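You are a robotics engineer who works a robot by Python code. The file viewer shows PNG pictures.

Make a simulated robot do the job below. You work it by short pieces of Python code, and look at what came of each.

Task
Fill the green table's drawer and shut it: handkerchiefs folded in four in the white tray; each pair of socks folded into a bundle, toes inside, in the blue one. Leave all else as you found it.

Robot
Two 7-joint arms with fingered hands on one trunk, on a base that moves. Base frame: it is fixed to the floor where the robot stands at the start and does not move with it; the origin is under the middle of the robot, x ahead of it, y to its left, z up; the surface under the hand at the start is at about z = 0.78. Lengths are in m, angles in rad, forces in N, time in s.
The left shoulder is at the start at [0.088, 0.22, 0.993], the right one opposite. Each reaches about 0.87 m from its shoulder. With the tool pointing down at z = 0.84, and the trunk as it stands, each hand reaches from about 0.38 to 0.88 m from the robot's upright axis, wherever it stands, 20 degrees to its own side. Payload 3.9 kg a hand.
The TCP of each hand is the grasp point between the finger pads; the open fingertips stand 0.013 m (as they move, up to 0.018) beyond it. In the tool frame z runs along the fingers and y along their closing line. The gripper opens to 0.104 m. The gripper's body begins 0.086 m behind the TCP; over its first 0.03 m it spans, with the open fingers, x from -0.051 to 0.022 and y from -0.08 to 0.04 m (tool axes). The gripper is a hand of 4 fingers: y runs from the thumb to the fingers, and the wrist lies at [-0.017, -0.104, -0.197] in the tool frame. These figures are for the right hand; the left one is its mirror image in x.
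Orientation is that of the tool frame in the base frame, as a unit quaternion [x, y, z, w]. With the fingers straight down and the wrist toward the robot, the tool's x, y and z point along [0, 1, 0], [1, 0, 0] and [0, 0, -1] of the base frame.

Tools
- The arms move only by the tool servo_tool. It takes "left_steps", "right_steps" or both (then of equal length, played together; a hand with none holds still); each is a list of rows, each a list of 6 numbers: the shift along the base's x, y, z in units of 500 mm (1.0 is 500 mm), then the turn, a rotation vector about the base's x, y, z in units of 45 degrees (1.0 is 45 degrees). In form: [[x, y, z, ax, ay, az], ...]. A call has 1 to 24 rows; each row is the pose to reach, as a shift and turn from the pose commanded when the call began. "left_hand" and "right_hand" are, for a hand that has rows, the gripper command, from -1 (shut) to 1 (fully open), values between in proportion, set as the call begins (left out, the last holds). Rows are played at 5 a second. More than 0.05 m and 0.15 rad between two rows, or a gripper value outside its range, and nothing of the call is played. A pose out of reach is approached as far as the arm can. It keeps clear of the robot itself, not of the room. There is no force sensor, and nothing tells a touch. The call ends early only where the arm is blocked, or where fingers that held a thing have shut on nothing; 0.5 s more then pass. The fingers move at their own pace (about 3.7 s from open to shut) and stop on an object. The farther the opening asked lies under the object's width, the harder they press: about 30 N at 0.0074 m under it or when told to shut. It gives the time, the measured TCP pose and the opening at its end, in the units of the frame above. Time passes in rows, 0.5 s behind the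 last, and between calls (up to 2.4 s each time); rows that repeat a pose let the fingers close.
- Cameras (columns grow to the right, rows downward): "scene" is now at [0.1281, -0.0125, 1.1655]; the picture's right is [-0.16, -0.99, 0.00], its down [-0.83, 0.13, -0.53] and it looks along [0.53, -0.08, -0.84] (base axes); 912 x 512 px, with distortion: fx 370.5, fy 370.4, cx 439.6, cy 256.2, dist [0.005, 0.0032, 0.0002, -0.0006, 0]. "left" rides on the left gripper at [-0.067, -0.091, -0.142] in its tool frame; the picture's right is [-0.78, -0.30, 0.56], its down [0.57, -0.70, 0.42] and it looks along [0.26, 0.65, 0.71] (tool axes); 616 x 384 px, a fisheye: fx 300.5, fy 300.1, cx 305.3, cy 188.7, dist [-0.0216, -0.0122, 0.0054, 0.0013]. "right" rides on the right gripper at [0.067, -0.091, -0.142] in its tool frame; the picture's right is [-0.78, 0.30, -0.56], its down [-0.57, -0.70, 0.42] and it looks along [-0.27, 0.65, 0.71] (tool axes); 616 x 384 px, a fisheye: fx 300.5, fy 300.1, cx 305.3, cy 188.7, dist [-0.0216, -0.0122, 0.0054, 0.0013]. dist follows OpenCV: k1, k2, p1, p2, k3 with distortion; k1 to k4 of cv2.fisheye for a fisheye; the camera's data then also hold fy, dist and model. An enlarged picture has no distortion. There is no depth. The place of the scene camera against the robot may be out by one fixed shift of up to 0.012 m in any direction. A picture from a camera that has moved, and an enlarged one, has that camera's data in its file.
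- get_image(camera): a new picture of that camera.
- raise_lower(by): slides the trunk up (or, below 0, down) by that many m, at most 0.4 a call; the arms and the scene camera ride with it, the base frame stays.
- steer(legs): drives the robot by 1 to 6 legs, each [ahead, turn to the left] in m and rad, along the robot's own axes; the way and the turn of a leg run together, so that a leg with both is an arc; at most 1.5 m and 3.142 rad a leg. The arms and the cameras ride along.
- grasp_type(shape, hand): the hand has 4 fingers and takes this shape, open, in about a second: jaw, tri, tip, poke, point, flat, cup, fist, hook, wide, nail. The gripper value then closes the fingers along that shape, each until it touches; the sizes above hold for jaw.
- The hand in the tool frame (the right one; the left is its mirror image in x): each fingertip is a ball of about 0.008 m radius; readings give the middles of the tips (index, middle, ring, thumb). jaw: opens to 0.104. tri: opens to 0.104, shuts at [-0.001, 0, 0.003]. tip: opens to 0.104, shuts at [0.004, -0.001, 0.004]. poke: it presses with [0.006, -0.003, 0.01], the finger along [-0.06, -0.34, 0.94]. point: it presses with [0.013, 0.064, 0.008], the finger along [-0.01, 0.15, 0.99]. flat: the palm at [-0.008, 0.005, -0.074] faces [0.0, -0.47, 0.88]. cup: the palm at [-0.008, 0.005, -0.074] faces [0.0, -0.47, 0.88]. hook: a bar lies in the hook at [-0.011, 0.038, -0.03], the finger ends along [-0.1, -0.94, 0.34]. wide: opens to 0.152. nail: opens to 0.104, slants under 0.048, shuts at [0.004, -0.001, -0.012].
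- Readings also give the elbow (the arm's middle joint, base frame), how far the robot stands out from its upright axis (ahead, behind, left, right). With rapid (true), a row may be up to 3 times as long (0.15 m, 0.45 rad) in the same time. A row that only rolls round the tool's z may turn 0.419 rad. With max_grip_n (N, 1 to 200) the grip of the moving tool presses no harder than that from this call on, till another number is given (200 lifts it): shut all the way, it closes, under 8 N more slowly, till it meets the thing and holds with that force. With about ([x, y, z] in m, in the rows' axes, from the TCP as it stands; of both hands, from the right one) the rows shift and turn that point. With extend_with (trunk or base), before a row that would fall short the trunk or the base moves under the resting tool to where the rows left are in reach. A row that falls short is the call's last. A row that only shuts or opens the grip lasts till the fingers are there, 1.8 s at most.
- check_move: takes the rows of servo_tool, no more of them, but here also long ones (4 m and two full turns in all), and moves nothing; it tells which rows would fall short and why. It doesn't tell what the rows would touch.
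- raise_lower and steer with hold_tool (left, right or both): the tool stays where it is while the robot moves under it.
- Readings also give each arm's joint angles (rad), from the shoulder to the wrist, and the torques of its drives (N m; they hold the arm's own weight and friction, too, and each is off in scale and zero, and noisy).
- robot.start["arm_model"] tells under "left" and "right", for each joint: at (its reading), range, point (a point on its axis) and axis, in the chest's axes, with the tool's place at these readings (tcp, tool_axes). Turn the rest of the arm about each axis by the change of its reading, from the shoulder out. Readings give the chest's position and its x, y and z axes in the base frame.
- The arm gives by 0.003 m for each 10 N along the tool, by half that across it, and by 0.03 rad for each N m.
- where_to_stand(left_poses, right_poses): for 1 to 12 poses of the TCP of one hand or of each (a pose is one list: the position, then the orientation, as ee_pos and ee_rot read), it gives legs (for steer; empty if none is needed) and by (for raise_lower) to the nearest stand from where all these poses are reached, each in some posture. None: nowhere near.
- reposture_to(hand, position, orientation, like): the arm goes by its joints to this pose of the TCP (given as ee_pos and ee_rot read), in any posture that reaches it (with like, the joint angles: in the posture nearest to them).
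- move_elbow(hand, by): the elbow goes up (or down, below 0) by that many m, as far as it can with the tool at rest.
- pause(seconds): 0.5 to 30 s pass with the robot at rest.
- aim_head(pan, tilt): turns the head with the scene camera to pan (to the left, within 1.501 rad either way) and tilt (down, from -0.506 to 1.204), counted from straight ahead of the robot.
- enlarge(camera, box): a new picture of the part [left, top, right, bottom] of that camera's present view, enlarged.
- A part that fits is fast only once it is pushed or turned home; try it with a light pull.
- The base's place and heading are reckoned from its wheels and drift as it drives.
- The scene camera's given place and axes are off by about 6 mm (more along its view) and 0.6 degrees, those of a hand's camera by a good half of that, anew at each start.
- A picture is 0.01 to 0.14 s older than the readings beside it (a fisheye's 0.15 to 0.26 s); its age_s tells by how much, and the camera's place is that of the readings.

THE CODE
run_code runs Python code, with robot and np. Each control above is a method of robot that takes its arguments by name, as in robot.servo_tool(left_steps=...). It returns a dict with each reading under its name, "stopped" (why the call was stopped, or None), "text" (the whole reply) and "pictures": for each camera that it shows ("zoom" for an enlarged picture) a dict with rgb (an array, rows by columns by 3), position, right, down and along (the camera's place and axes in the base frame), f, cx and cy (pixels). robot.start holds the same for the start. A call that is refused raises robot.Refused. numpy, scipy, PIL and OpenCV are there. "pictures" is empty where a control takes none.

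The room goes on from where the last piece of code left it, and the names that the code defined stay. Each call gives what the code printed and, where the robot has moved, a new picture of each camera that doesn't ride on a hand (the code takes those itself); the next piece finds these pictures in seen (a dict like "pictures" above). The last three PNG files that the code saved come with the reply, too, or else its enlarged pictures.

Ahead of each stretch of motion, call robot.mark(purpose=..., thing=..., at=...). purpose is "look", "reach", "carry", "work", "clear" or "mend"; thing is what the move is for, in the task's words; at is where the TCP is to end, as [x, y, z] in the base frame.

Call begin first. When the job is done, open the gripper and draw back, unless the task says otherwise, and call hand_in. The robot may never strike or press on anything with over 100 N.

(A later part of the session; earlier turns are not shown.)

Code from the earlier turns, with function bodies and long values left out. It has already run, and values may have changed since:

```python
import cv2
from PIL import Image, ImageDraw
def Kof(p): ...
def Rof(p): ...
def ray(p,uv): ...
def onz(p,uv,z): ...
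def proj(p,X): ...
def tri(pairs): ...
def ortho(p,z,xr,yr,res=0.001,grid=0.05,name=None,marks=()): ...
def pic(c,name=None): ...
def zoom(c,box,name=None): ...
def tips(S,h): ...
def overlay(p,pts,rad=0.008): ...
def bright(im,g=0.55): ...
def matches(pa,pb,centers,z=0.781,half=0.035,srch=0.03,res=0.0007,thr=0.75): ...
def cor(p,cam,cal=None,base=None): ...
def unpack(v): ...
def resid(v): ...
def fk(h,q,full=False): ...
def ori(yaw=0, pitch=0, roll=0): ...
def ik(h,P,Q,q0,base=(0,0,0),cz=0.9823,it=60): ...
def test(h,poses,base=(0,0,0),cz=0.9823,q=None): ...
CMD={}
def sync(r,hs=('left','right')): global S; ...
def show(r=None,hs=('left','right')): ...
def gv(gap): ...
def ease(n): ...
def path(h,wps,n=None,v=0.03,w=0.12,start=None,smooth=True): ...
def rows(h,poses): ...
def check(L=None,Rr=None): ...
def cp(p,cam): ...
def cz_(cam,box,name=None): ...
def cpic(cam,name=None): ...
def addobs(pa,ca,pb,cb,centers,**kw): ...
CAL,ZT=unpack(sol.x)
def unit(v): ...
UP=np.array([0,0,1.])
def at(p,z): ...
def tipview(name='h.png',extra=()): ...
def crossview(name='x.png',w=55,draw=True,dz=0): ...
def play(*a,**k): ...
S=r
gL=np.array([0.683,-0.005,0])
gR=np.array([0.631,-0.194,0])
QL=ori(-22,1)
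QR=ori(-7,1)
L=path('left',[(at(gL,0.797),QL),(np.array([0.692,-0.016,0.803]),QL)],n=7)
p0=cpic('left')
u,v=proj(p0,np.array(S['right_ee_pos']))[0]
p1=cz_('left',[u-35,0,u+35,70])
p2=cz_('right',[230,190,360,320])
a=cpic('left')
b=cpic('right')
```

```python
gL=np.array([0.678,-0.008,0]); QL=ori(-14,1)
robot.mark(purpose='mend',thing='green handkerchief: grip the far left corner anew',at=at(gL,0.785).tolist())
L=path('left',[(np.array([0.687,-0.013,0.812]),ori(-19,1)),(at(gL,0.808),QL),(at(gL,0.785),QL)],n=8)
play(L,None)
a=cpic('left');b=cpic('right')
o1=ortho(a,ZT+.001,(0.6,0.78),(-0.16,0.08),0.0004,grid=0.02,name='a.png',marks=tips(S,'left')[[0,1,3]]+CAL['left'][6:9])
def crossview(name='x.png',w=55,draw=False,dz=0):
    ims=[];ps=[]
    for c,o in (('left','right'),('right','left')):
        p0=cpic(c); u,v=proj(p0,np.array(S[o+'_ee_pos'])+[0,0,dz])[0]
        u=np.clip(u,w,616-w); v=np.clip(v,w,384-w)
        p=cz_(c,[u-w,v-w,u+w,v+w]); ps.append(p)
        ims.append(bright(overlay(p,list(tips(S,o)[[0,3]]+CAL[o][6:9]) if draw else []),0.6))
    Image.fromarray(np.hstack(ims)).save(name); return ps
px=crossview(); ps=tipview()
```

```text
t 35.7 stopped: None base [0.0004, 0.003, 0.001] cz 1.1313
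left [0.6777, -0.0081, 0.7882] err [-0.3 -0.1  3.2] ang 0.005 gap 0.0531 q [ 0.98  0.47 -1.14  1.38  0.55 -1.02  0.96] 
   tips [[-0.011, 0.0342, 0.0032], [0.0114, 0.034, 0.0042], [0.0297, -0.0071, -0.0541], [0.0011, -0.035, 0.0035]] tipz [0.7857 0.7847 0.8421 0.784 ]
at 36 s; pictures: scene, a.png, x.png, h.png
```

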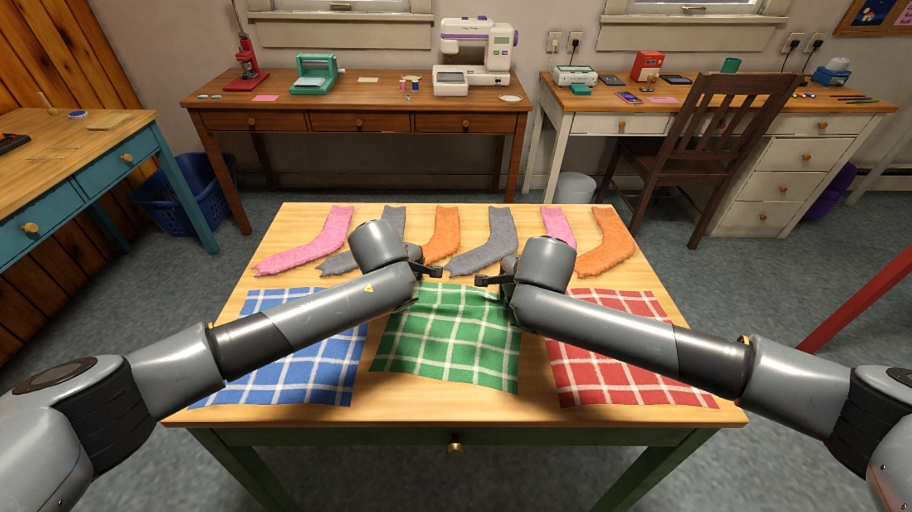

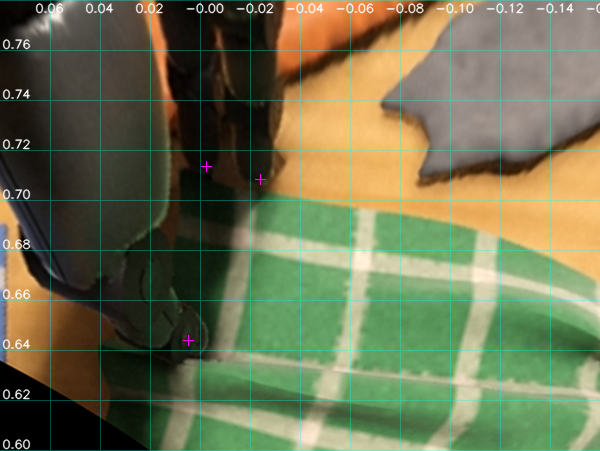

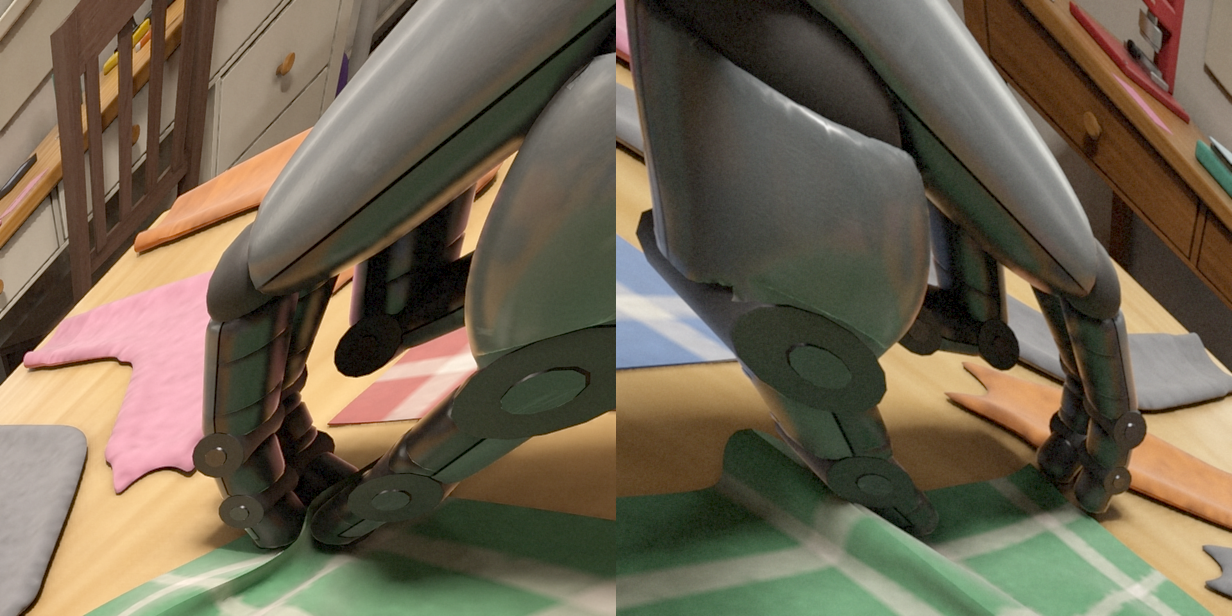

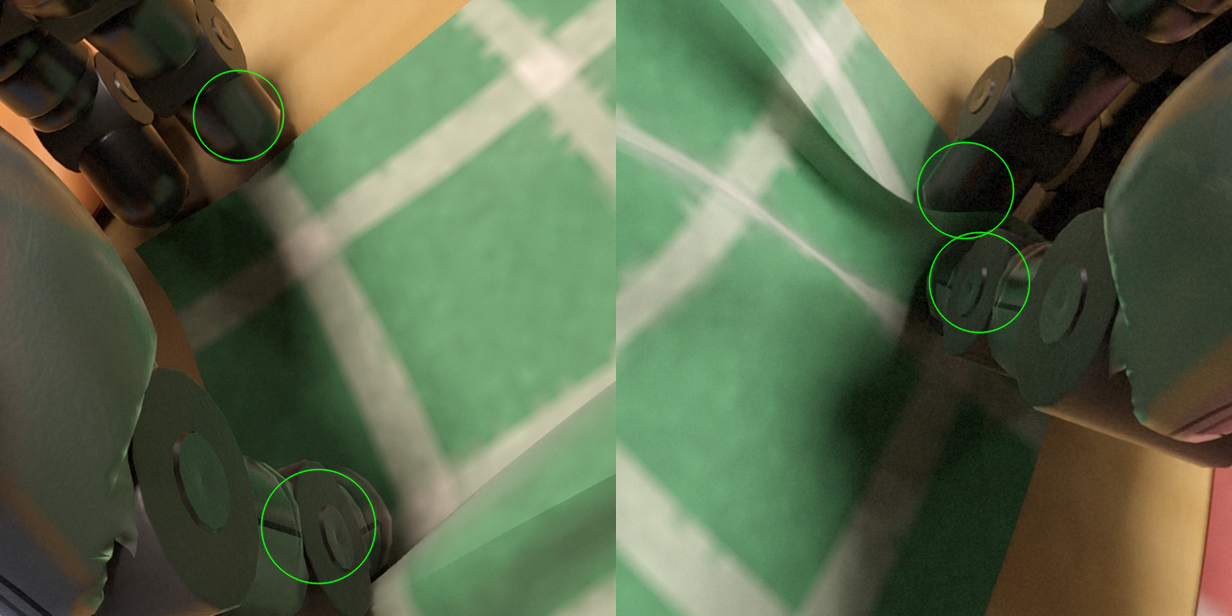

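```python
QL=ori(-14,-0.7,2.5)
robot.mark(purpose='work',thing='green handkerchief: pinch the far left corner',at=at(gL,0.7845).tolist())
play([(at(gL,0.7845),QL)]*3,None,gl=0.032)
px=crossview(); ps=tipview()
```

```text
t 36.8 stopped: None base [0.0004, 0.003, 0.001] cz 1.1315
left [0.6788, -0.0088, 0.7867] err [ 0.8 -0.8  2.2] ang 0.009 gap 0.0286 q [ 1.    0.44 -1.16  1.34  0.56 -1.06  0.95] 
   tips [[-0.0094, 0.0188, 0.0025], [0.011, 0.0181, 0.0031], [0.0302, -0.0068, -0.0582], [-0.0002, -0.012, 0.0]] tipz [0.7837 0.7839 0.846  0.7868]
at 37 s; pictures: scene, x.png, h.png
```

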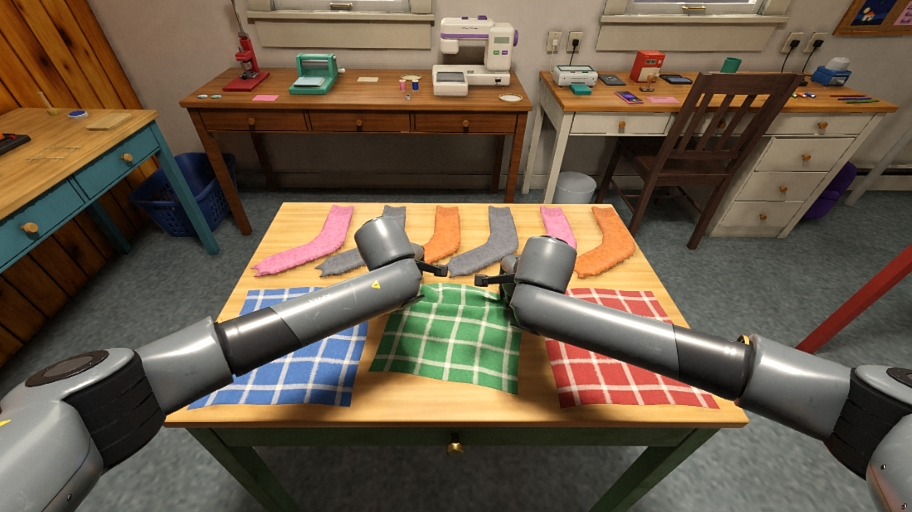

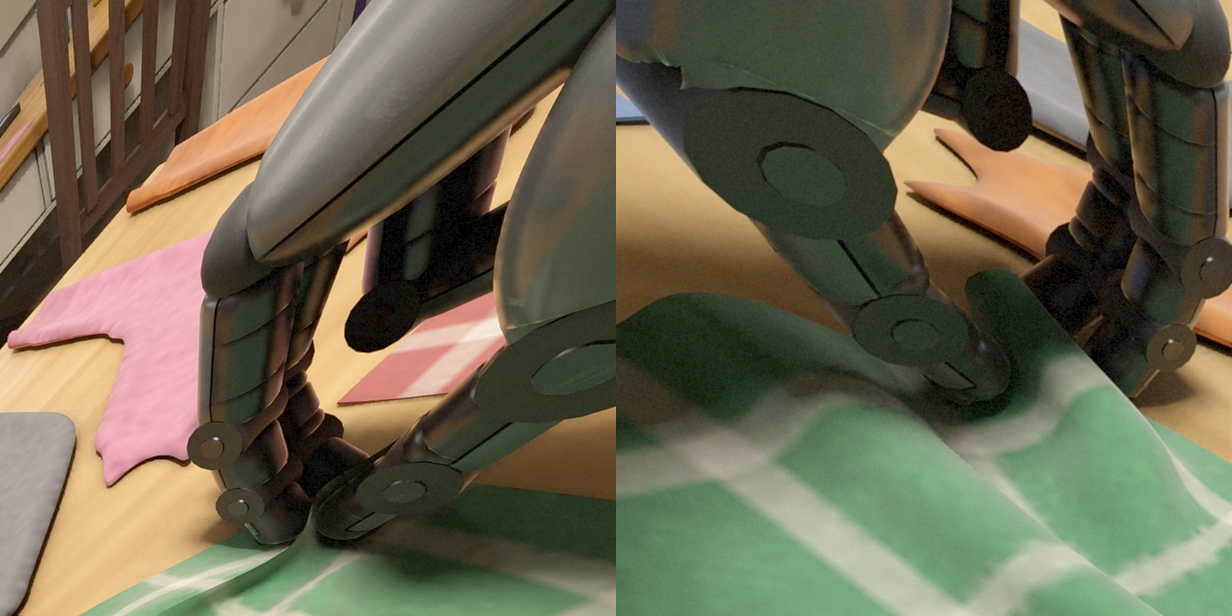

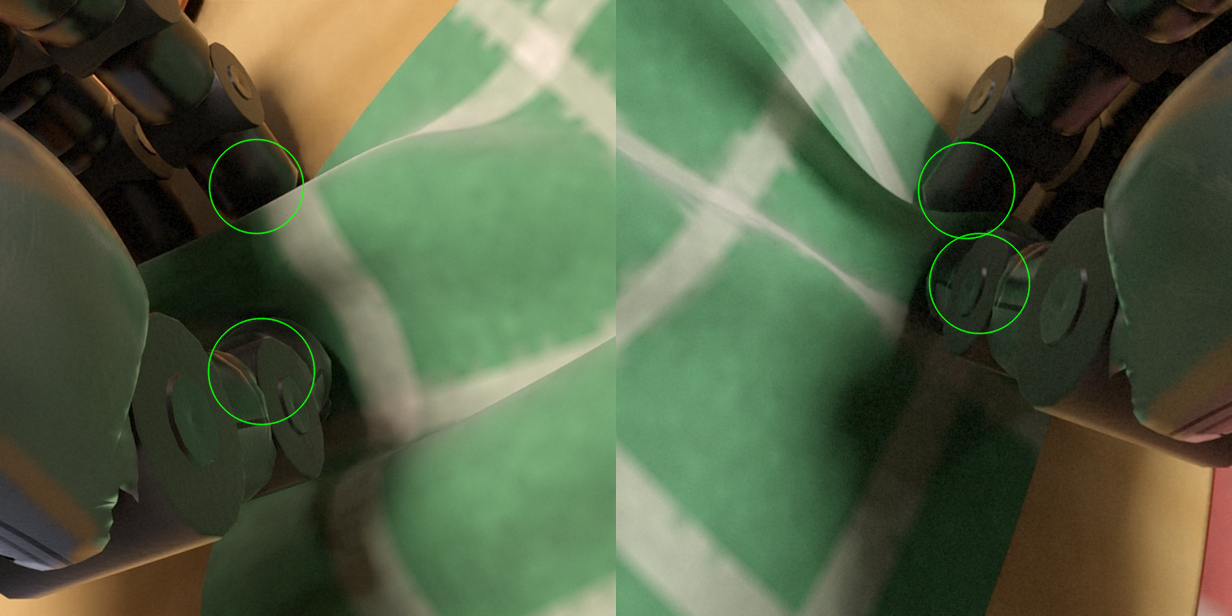

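```python
play([(at(gL,0.7855),QL)]*4,None,gl=0.0)
def colormask(im,col):
    hsv=cv2.cvtColor(im,cv2.COLOR_RGB2HSV).astype(int); H,Sa,V=hsv[...,0],hsv[...,1],hsv[...,2]
    if col=='green': m=(H>38)&(H<90)&(Sa>60)&(V>25)
    if col=='blue': m=(H>98)&(H<128)&(Sa>60)&(V>25)
    if col=='red': m=((H<7)|(H>172))&(Sa>110)&(V>25)
    return m.astype(np.uint8)
za=cz_('scene',[350,260,560,420],'a.png')
NL=onz(za,(178,359),ZT+.001);NR=onz(za,(660,436),ZT+.001); print(NL,NR,np.linalg.norm(NL-NR))
ey=unit(NL-NR); ex=np.cross(ey,UP); hd=np.degrees(np.arctan2(ex[1],ex[0])); print(hd)
tL=NL+0.05*ex-0.024*ey; tR=NR+0.05*ex+0.024*ey; print(tL,tR)
ZC={'left':0.7885,'right':0.7945}
def arc(h,g,t,y0,y1,p1,hmax=0.06,hend=0.03,n=20,p0=0,r0=0,r1=0):
    w=[]
    for f,zz in ((0.06,0.4),(0.25,0.85),(0.5,1),(0.78,0.85)):
        w.append((at(g+(t-g)*f,ZC[h]+max(hmax*zz,hend*f)),ori(y0+(y1-y0)*f,p0+(p1-p0)*f,r0+(r1-r0)*f)))
    w.append((at(t,ZC[h]+hend),ori(y1,p1,r1)))
    return path(h,w,n=n)
L=arc('left',gL,tL+0.01*ex,-14,hd-10,25); Rr=arc('right',gR,tR+0.01*ex,-7,hd+10,25)
check(L,Rr)
```

```text
t 38.2 stopped: None base [0.0004, 0.003, 0.001] cz 1.1315
left [0.6779, -0.0079, 0.7871] err [-0.1  0.1  1.6] ang 0.003 gap 0.0106 q [ 1.    0.45 -1.16  1.35  0.57 -1.06  0.95] 
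   tips [[-0.0079, 0.0113, 0.0028], [0.0108, 0.009, 0.0016], [0.0302, -0.0041, -0.0642], [-0.0011, -0.0055, -0.0003]] tipz [0.7839 0.7859 0.8525 0.7874]
[0.4996 0.0707 0.7786] [ 0.4378 -0.1711  0.7786] 0.24951393876151715
-14.331177105807226
[0.5421 0.0351 0.7786] [ 0.4922 -0.1602  0.7786]
every row is in reach
left fingertips at the last pose, as now bent (base frame): [[0.559, 0.021, 0.821], [0.564, 0.04, 0.82], [0.535, 0.073, 0.874], [0.547, 0.034, 0.816]]
right fingertips at the last pose, as now bent (base frame): [[0.512, -0.156, 0.826], [0.509, -0.175, 0.827], [0.469, -0.191, 0.881], [0.497, -0.163, 0.821]]
at 38 s; pictures: scene, a.png
```

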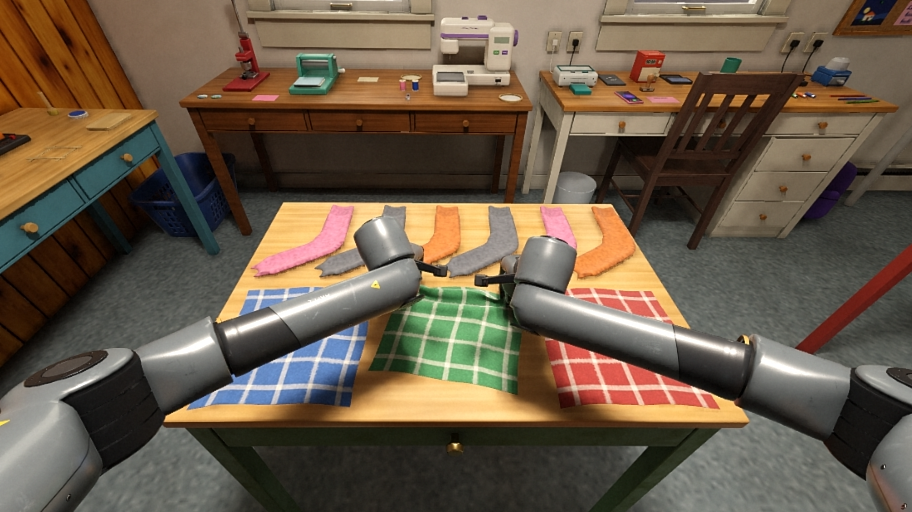

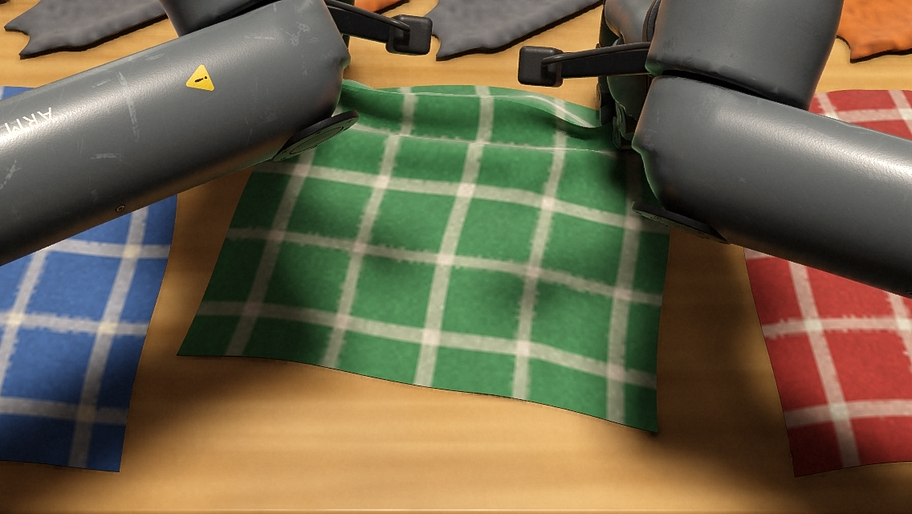

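```python
robot.mark(purpose='work',thing='green handkerchief: first fold',at=L[-1][0].tolist())
play(L,Rr)
px=crossview(w=80); 
a=cpic('left');b=cpic('right'); Image.fromarray(np.hstack([a['rgb'],b['rgb']])).save('h.png')
za=cz_('scene',[350,280,560,420],'a.png')
```

```text
t 42.7 stopped: None base [0.0004, 0.003, 0.001] cz 1.1324
left [0.5517, 0.0324, 0.8187] err [-0.1 -0.2  0.2] ang 0.003 gap 0.0043 q [ 0.48  0.86 -1.08  2.04 -0.18 -0.8   1.23] 
   tips [[-0.0072, 0.0085, 0.0036], [0.0105, 0.0071, 0.002], [0.0302, -0.0041, -0.0642], [-0.0005, -0.0049, 0.0005]] tipz [0.819  0.8199 0.8751 0.8162]
right [0.5016, -0.1627, 0.8246] err [-0.3 -0.   0.1] ang 0.006 gap 0.0068 q [ 0.38  1.16 -1.16  2.28 -0.37 -1.22  1.69] 
   tips [[0.0078, 0.0088, 0.0029], [-0.011, 0.0068, 0.0017], [-0.0302, -0.0043, -0.0644], [0.0006, -0.0058, 0.001]] tipz [0.8258 0.8259 0.8809 0.8212]
at 44 s; pictures: scene, x.png, h.png, a.png
```

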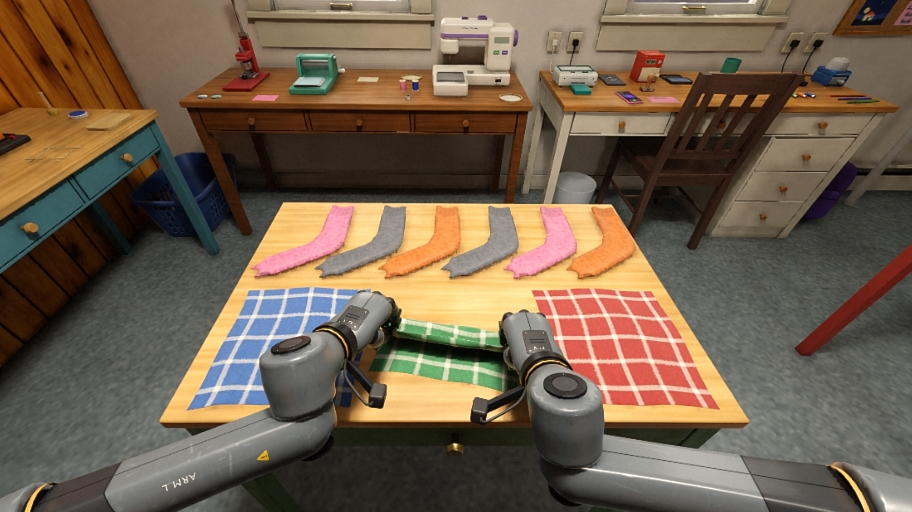

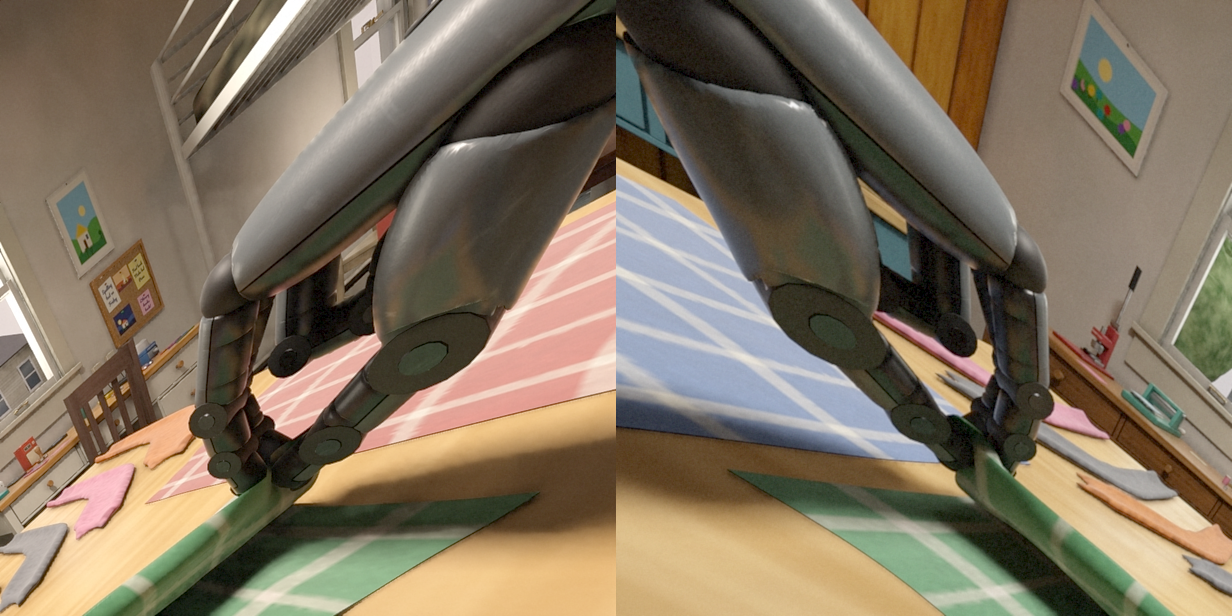

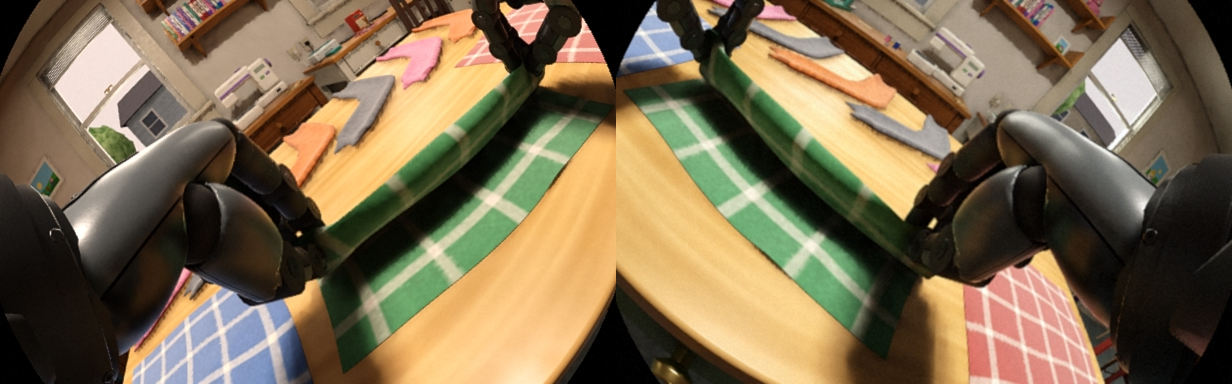

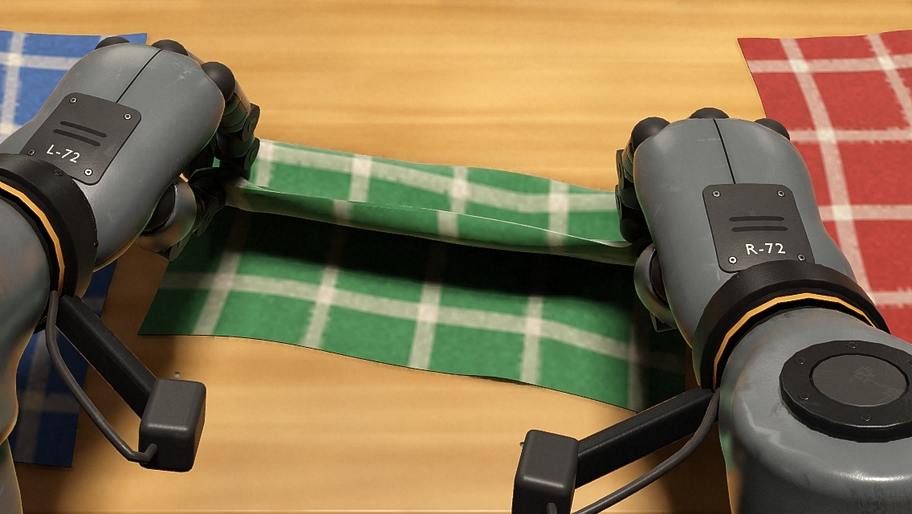

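```python
NL=onz(za,(138,335),ZT+.001); NRr=onz(px[0],(540,493),ZT+.001); print(NL,onz(px[1],(729-616,470),ZT+.001),NRr)
NR=NRr
ey=unit(NL-NR); ex=np.cross(ey,UP)
def loc(P): return np.array([(P-NL)@ex,(NL-P)@ey,P[2]-ZT]).round(4)
for uv in [(262,140),(460,166),(610,188)]: print('fold',loc(onz(za,uv,ZT+.006)))
for uv in [(360,180),(460,195),(560,207)]: print('stripe3',loc(onz(za,uv,ZT+.012)))
for uv in [(345,203),(450,213),(555,232)]: print('hem edge',loc(onz(za,uv,ZT+.035)))
for uv in [(340,226),(447,240),(555,254)]: print('apex',loc(onz(za,uv,ZT+.035)))
print(loc(np.array(S['left_ee_pos'])),loc(np.array(S['right_ee_pos'])))
p1=cz_('left',[400,60,580,220]); p2=cz_('right',[50,30,230,190])
Image.fromarray(np.hstack([bright(p1['rgb'],.55),bright(p2['rgb'],.55)])).save('h.png')
```

```text
[0.5012 0.071  0.7786] [0.5071 0.0791 0.7786] [ 0.4377 -0.1678  0.7786]
fold [0.1169 0.0287 0.006 ]
fold [0.1191 0.1319 0.006 ]
fold [0.1193 0.208  0.006 ]
stripe3 [0.0966 0.0846 0.012 ]
stripe3 [0.0967 0.1349 0.012 ]
stripe3 [0.0986 0.1842 0.012 ]
hem edge [0.065 0.084 0.035]
hem edge [0.0685 0.1334 0.035 ]
hem edge [0.0668 0.1826 0.035 ]
apex [0.0519 0.0843 0.035 ]
apex [0.0534 0.1342 0.035 ]
apex [0.0549 0.1837 0.035 ]
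[0.0587 0.0243 0.0411] [0.0605 0.2257 0.047 ]
at 46 s; pictures: h.png
```

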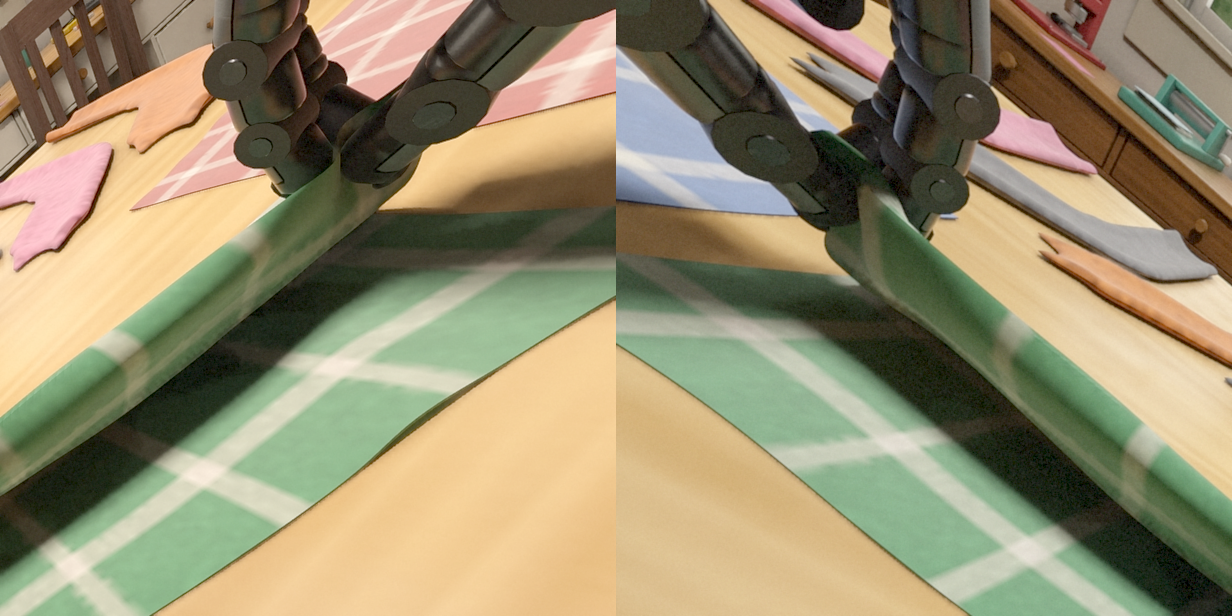

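```python
robot.mark(purpose='work',thing='green handkerchief: lay down the first fold',at=(CMD['left'][0]+[0,0,-0.006]).tolist())
def rel(h,d,Q=None): return (CMD[h][0]+np.array(d),Q if Q is not None else CMD[h][1])
L=path('left',[rel('left',0.003*ex+[0,0,-0.006])],n=3); Rr=path('right',[rel('right',0.003*ex+[0,0,-0.006])],n=3)
play(L+[L[-1]]*4,Rr+[Rr[-1]]*4,gl=0.045,gr=0.045)
a=cpic('left');b=cpic('right'); Image.fromarray(np.hstack([a['rgb'],b['rgb']])).save('h.png')
px=crossview(w=80); za=cz_('scene',[350,280,560,420],'a.png')
```

```text
t 47.6 stopped: None base [0.0004, 0.003, 0.001] cz 1.1324
left [0.5548, 0.0321, 0.8122] err [ 0.1  0.3 -0.3] ang 0.003 gap 0.0436 q [ 0.48  0.85 -1.08  2.02 -0.18 -0.78  1.23] 
   tips [[-0.01, 0.0299, 0.0038], [0.0103, 0.0305, 0.0045], [0.0296, -0.0069, -0.054], [0.0001, -0.0316, 0.0035]] tipz [0.8214 0.8209 0.8582 0.7957]
right [0.505, -0.1632, 0.8189] err [0.2 0.2 0.4] ang 0.006 gap 0.0443 q [ 0.38  1.15 -1.16  2.26 -0.37 -1.21  1.7 ] 
   tips [[0.0095, 0.0304, 0.0037], [-0.0112, 0.0305, 0.004], [-0.0298, -0.0067, -0.0539], [0.0, -0.0312, 0.0027]] tipz [0.8286 0.8283 0.8647 0.8031]
at 48 s; pictures: scene, h.png, x.png, a.png
```

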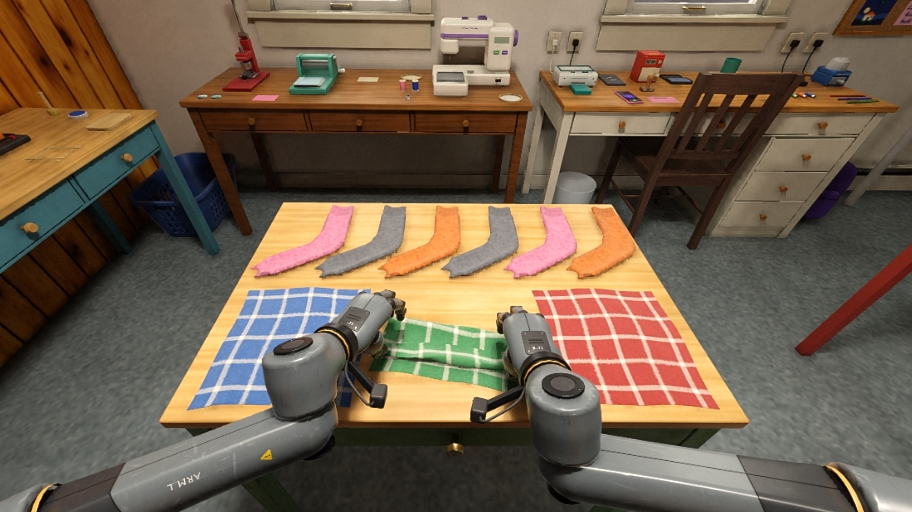

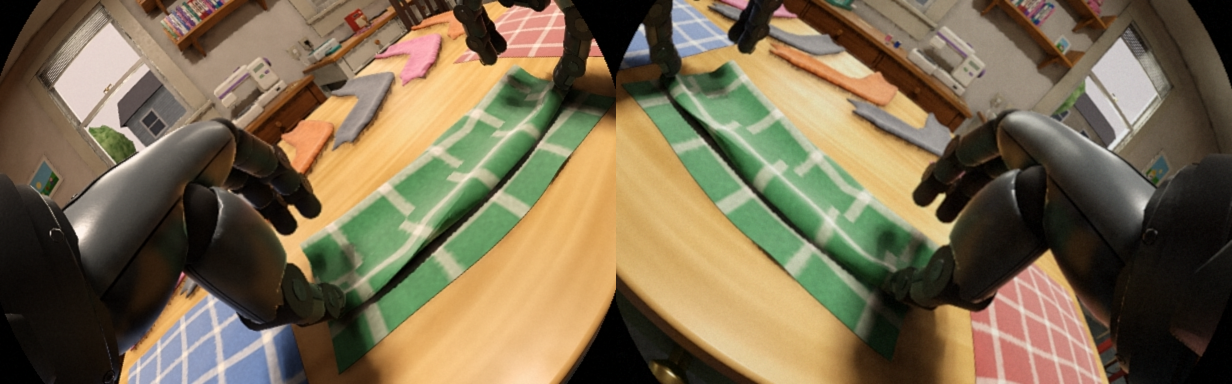

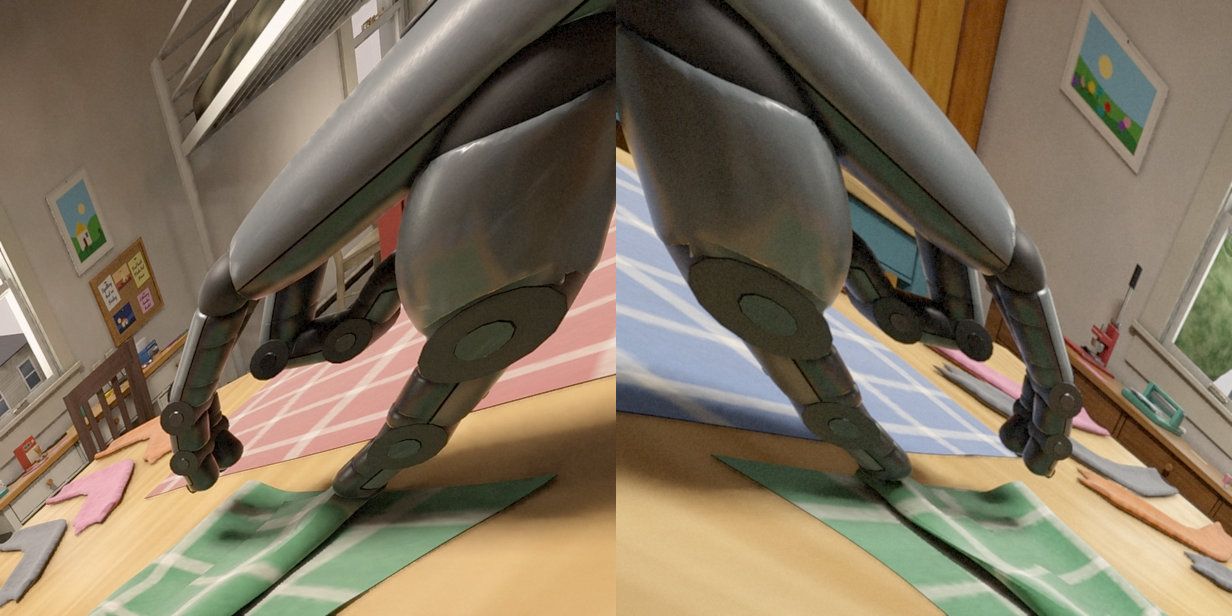

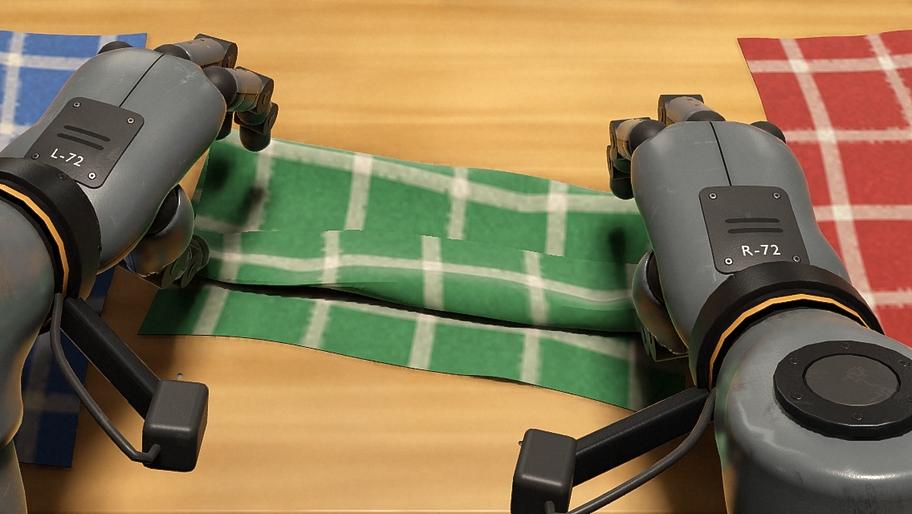

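```python
zb=cz_('scene',[365,305,525,400],'z.png')
_=ortho(zb,ZT+.003,(0.42,0.66),(-0.22,0.12),0.0003,grid=0.02,name='o.png')
p1=cz_('left',[290,200,440,380]); p2=cz_('right',[190,190,340,370])
Image.fromarray(np.hstack([bright(p1['rgb'],.6),bright(p2['rgb'],.6)])).save('h.png')
```

```text
at 48 s; pictures: z.png, o.png, h.png
```

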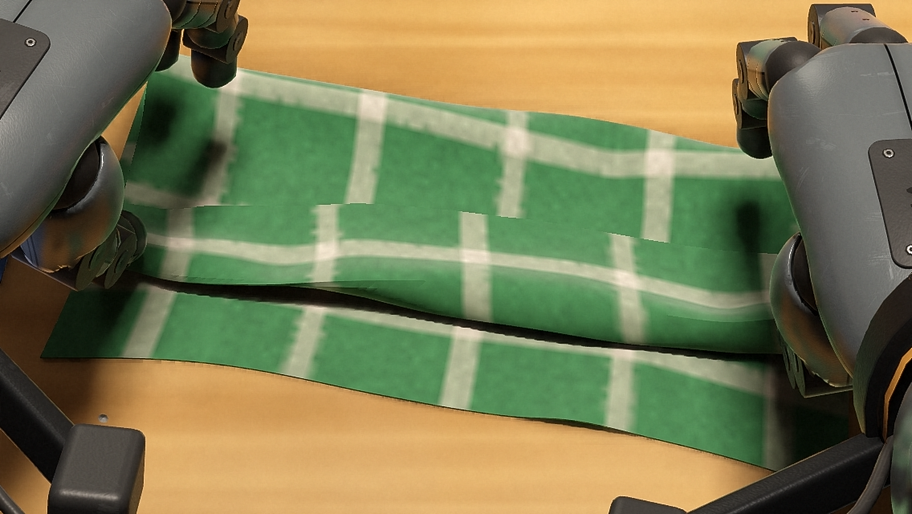

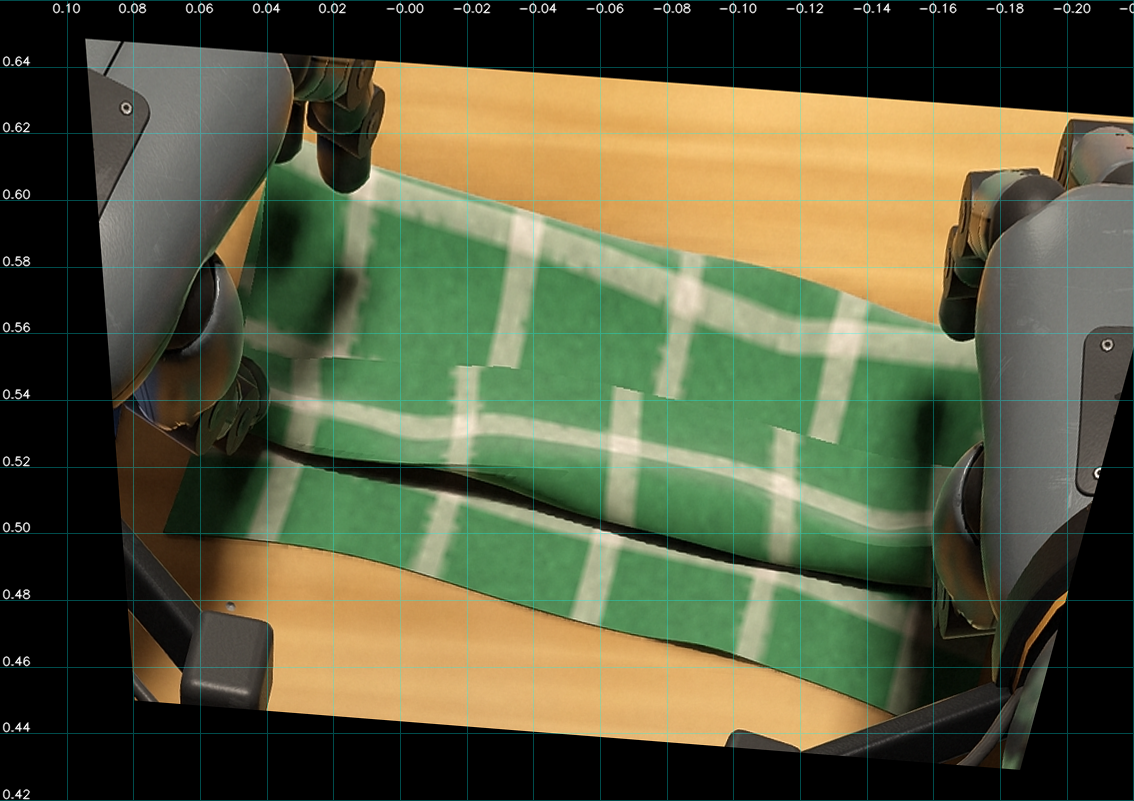

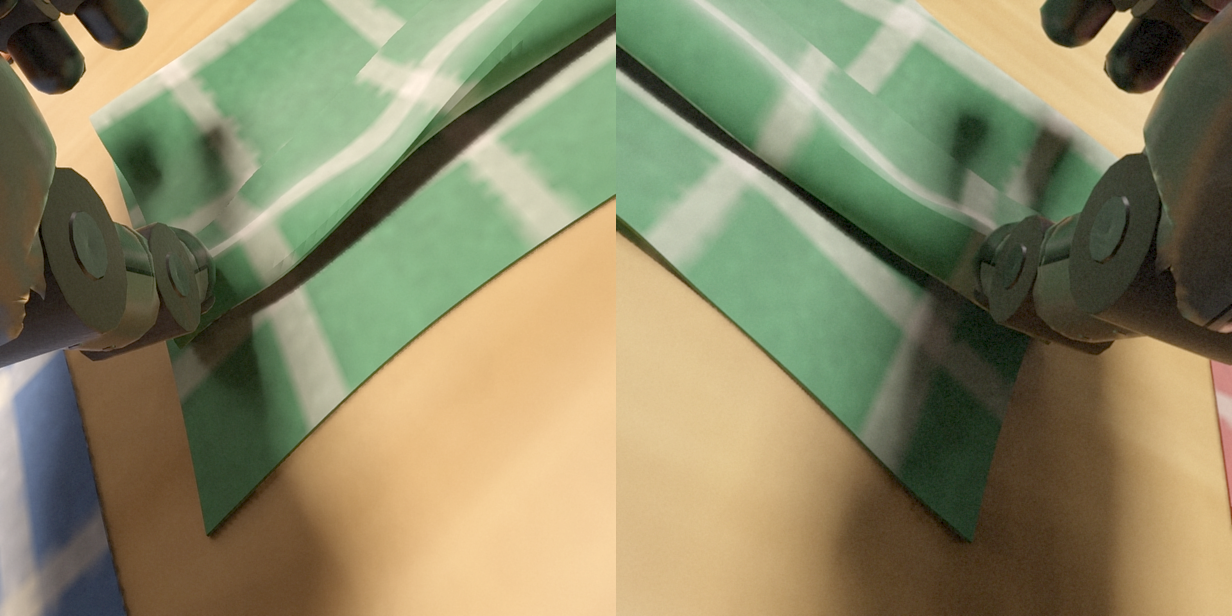

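```python
def W(xl,yl,z=0): return at(NL+xl*ex-yl*ey,z)
hd=np.degrees(np.arctan2(ex[1],ex[0]))
ZTIP={'left':0.784,'right':0.791}
def tcp_for(pt,Q,off): return np.array(pt)-Q.apply(off)
FO=np.array([0,0.0303,0.004])
QL=ori(hd-12,-10,1.5); QR=ori(hd+12,-10,0)
fL=W(0.046,0.04,ZTIP['left']-0.001); fR=W(0.055,0.21,ZTIP['right']-0.001)
robot.mark(purpose='mend',thing='green handkerchief: draw the doubled hem back',at=tcp_for(fL+0.05*ex,QL,FO).tolist())
def seq(h,segs):
    out=[];st=CMD[h]
    for wps,n in segs:
        out+=path(h,wps,n=n,start=st); st=out[-1]
    return out
L=seq('left',[([(tcp_for(fL+[0,0,0.025],QL,FO),QL),(tcp_for(fL,QL,FO),QL)],10),([(tcp_for(fL+0.05*ex,QL,FO),QL)],7)])
Rr=seq('right',[([(tcp_for(fR+[0,0,0.025],QR,FO),QR),(tcp_for(fR,QR,FO),QR)],10),([(tcp_for(fR+0.05*ex,QR,FO),QR)],7)])
play(L,Rr)
a=cpic('left');b=cpic('right'); Image.fromarray(np.hstack([a['rgb'],b['rgb']])).save('h.png')
za=cz_('scene',[350,280,560,420],'a.png')
```

```text
t 51.4 stopped: None base [0.0004, 0.003, 0.001] cz 1.1325
left [0.557, 0.0201, 0.7946] err [-0.6 -0.5  2.4] ang 0.006 gap 0.0445 q [ 0.92  0.73 -1.18  1.85  0.74 -1.2   0.85] 
   tips [[-0.01, 0.0299, 0.0038], [0.0103, 0.0305, 0.0045], [0.0296, -0.0069, -0.054], [0.0001, -0.0316, 0.0035]] tipz [0.7855 0.7853 0.8498 0.7965]
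right [0.5192, -0.1577, 0.8003] err [-0.4 -0.2  1.1] ang 0.008 gap 0.0452 q [ 0.67  1.08 -1.03  2.14  0.64 -1.31  1.28] 
   tips [[0.0102, 0.0312, 0.0038], [-0.0112, 0.0305, 0.004], [-0.0298, -0.0067, -0.0539], [0.0, -0.0312, 0.0027]] tipz [0.7914 0.7912 0.8544 0.8028]
at 52 s; pictures: scene, h.png, a.png
```

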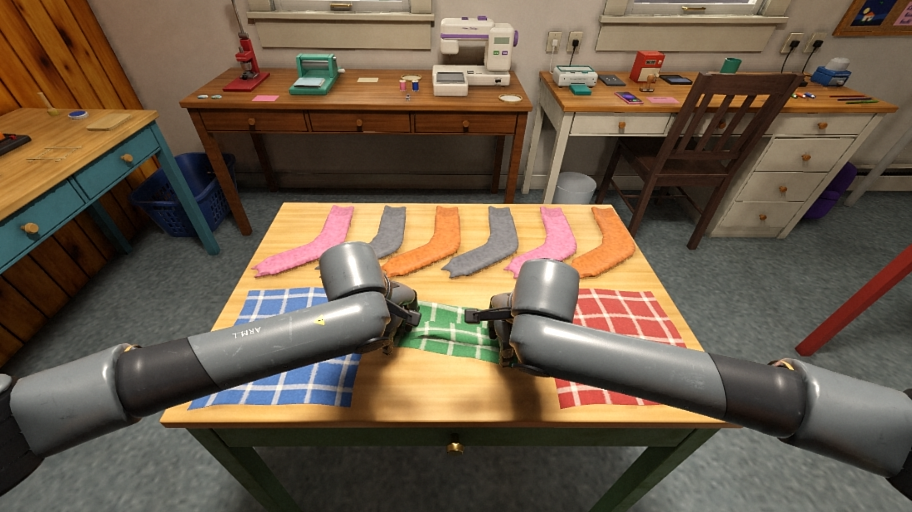

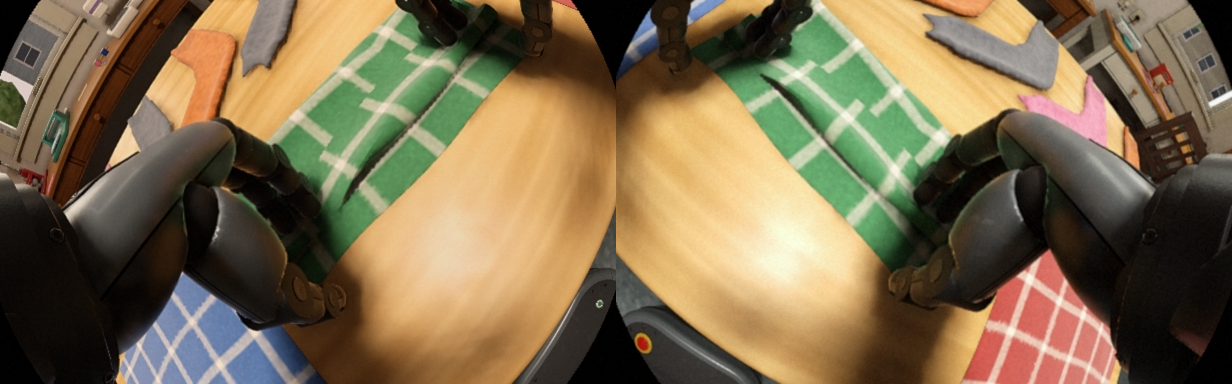

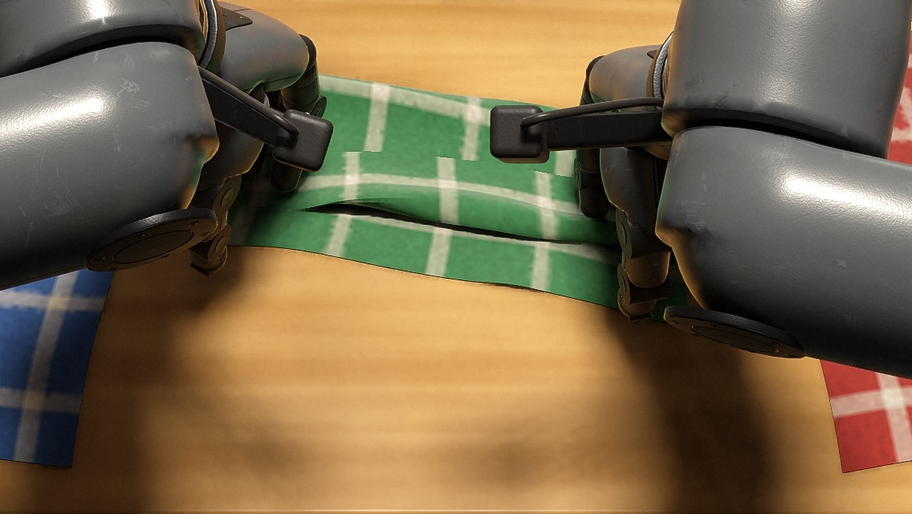

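```python
def ortho_f(p,O,ex,xr,yr,z,res=0.0004,grid=0.02,marks=()):
    # top view in a local frame: rows = along ex (up), columns = to the right
    ey=np.cross(UP,ex)
    xs=np.arange(xr[1],xr[0],-res); ys=np.arange(yr[0],yr[1],res)
    XX,YY=np.meshgrid(xs,ys,indexing='ij')
    P=at(O,z)+XX.reshape(-1,1)*ex-YY.reshape(-1,1)*ey
    uv=proj(p,P).astype(np.float32)
    im=bright(cv2.remap(np.ascontiguousarray(p['rgb']),uv[:,0].reshape(XX.shape),uv[:,1].reshape(XX.shape),cv2.INTER_CUBIC),0.75)
    ov=im.copy()
    gx=np.arange(np.ceil(xr[0]/grid)*grid,xr[1],grid); gy=np.arange(np.ceil(yr[0]/grid)*grid,yr[1],grid)
    for x in gx: r=int(round((xr[1]-x)/res)); cv2.line(ov,(0,r),(im.shape[1],r),(0,255,255),1)
    for y in gy: c=int(round((y-yr[0])/res)); cv2.line(ov,(c,0),(c,im.shape[0]),(0,255,255),1)
    im=cv2.addWeighted(im,0.7,ov,0.3,0)
    for x in gx: r=int(round((xr[1]-x)/res)); cv2.putText(im,f'{x*100:.0f}',(2,r+4),0,0.42,(255,255,255),1,cv2.LINE_AA)
    for y in gy: c=int(round((y-yr[0])/res)); cv2.putText(im,f'{y*100:.0f}',(c-7,12),0,0.42,(255,255,255),1,cv2.LINE_AA)
    for m in marks:
        d=at(m,z)-at(O,z); cv2.drawMarker(im,(int(round((-d@ey-yr[0])/res)),int(round((xr[1]-d@ex)/res))),(255,0,255),cv2.MARKER_CROSS,12,1)
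    return im
def save(name,*ims,v=False): Image.fromarray((np.vstack if v else np.hstack)(ims)).save(name)
NL=NL+0.05*ex
mk=np.r_[tips(S,'left')[[0,1,3]]+CAL['left'][6:9],tips(S,'right')[[0,1,3]]+CAL['right'][6:9]]
save('o.png',*[ortho_f(p,NL,ex,(-0.03,0.15),(-0.03,0.28),ZT+.002,res=0.0005,marks=mk) for p in (a,b)])
save('z.png',ortho_f(za,NL,ex,(-0.03,0.15),(-0.03,0.28),ZT+.002,res=0.0003,marks=mk))
```

```text
at 52 s; pictures: o.png, z.png
```

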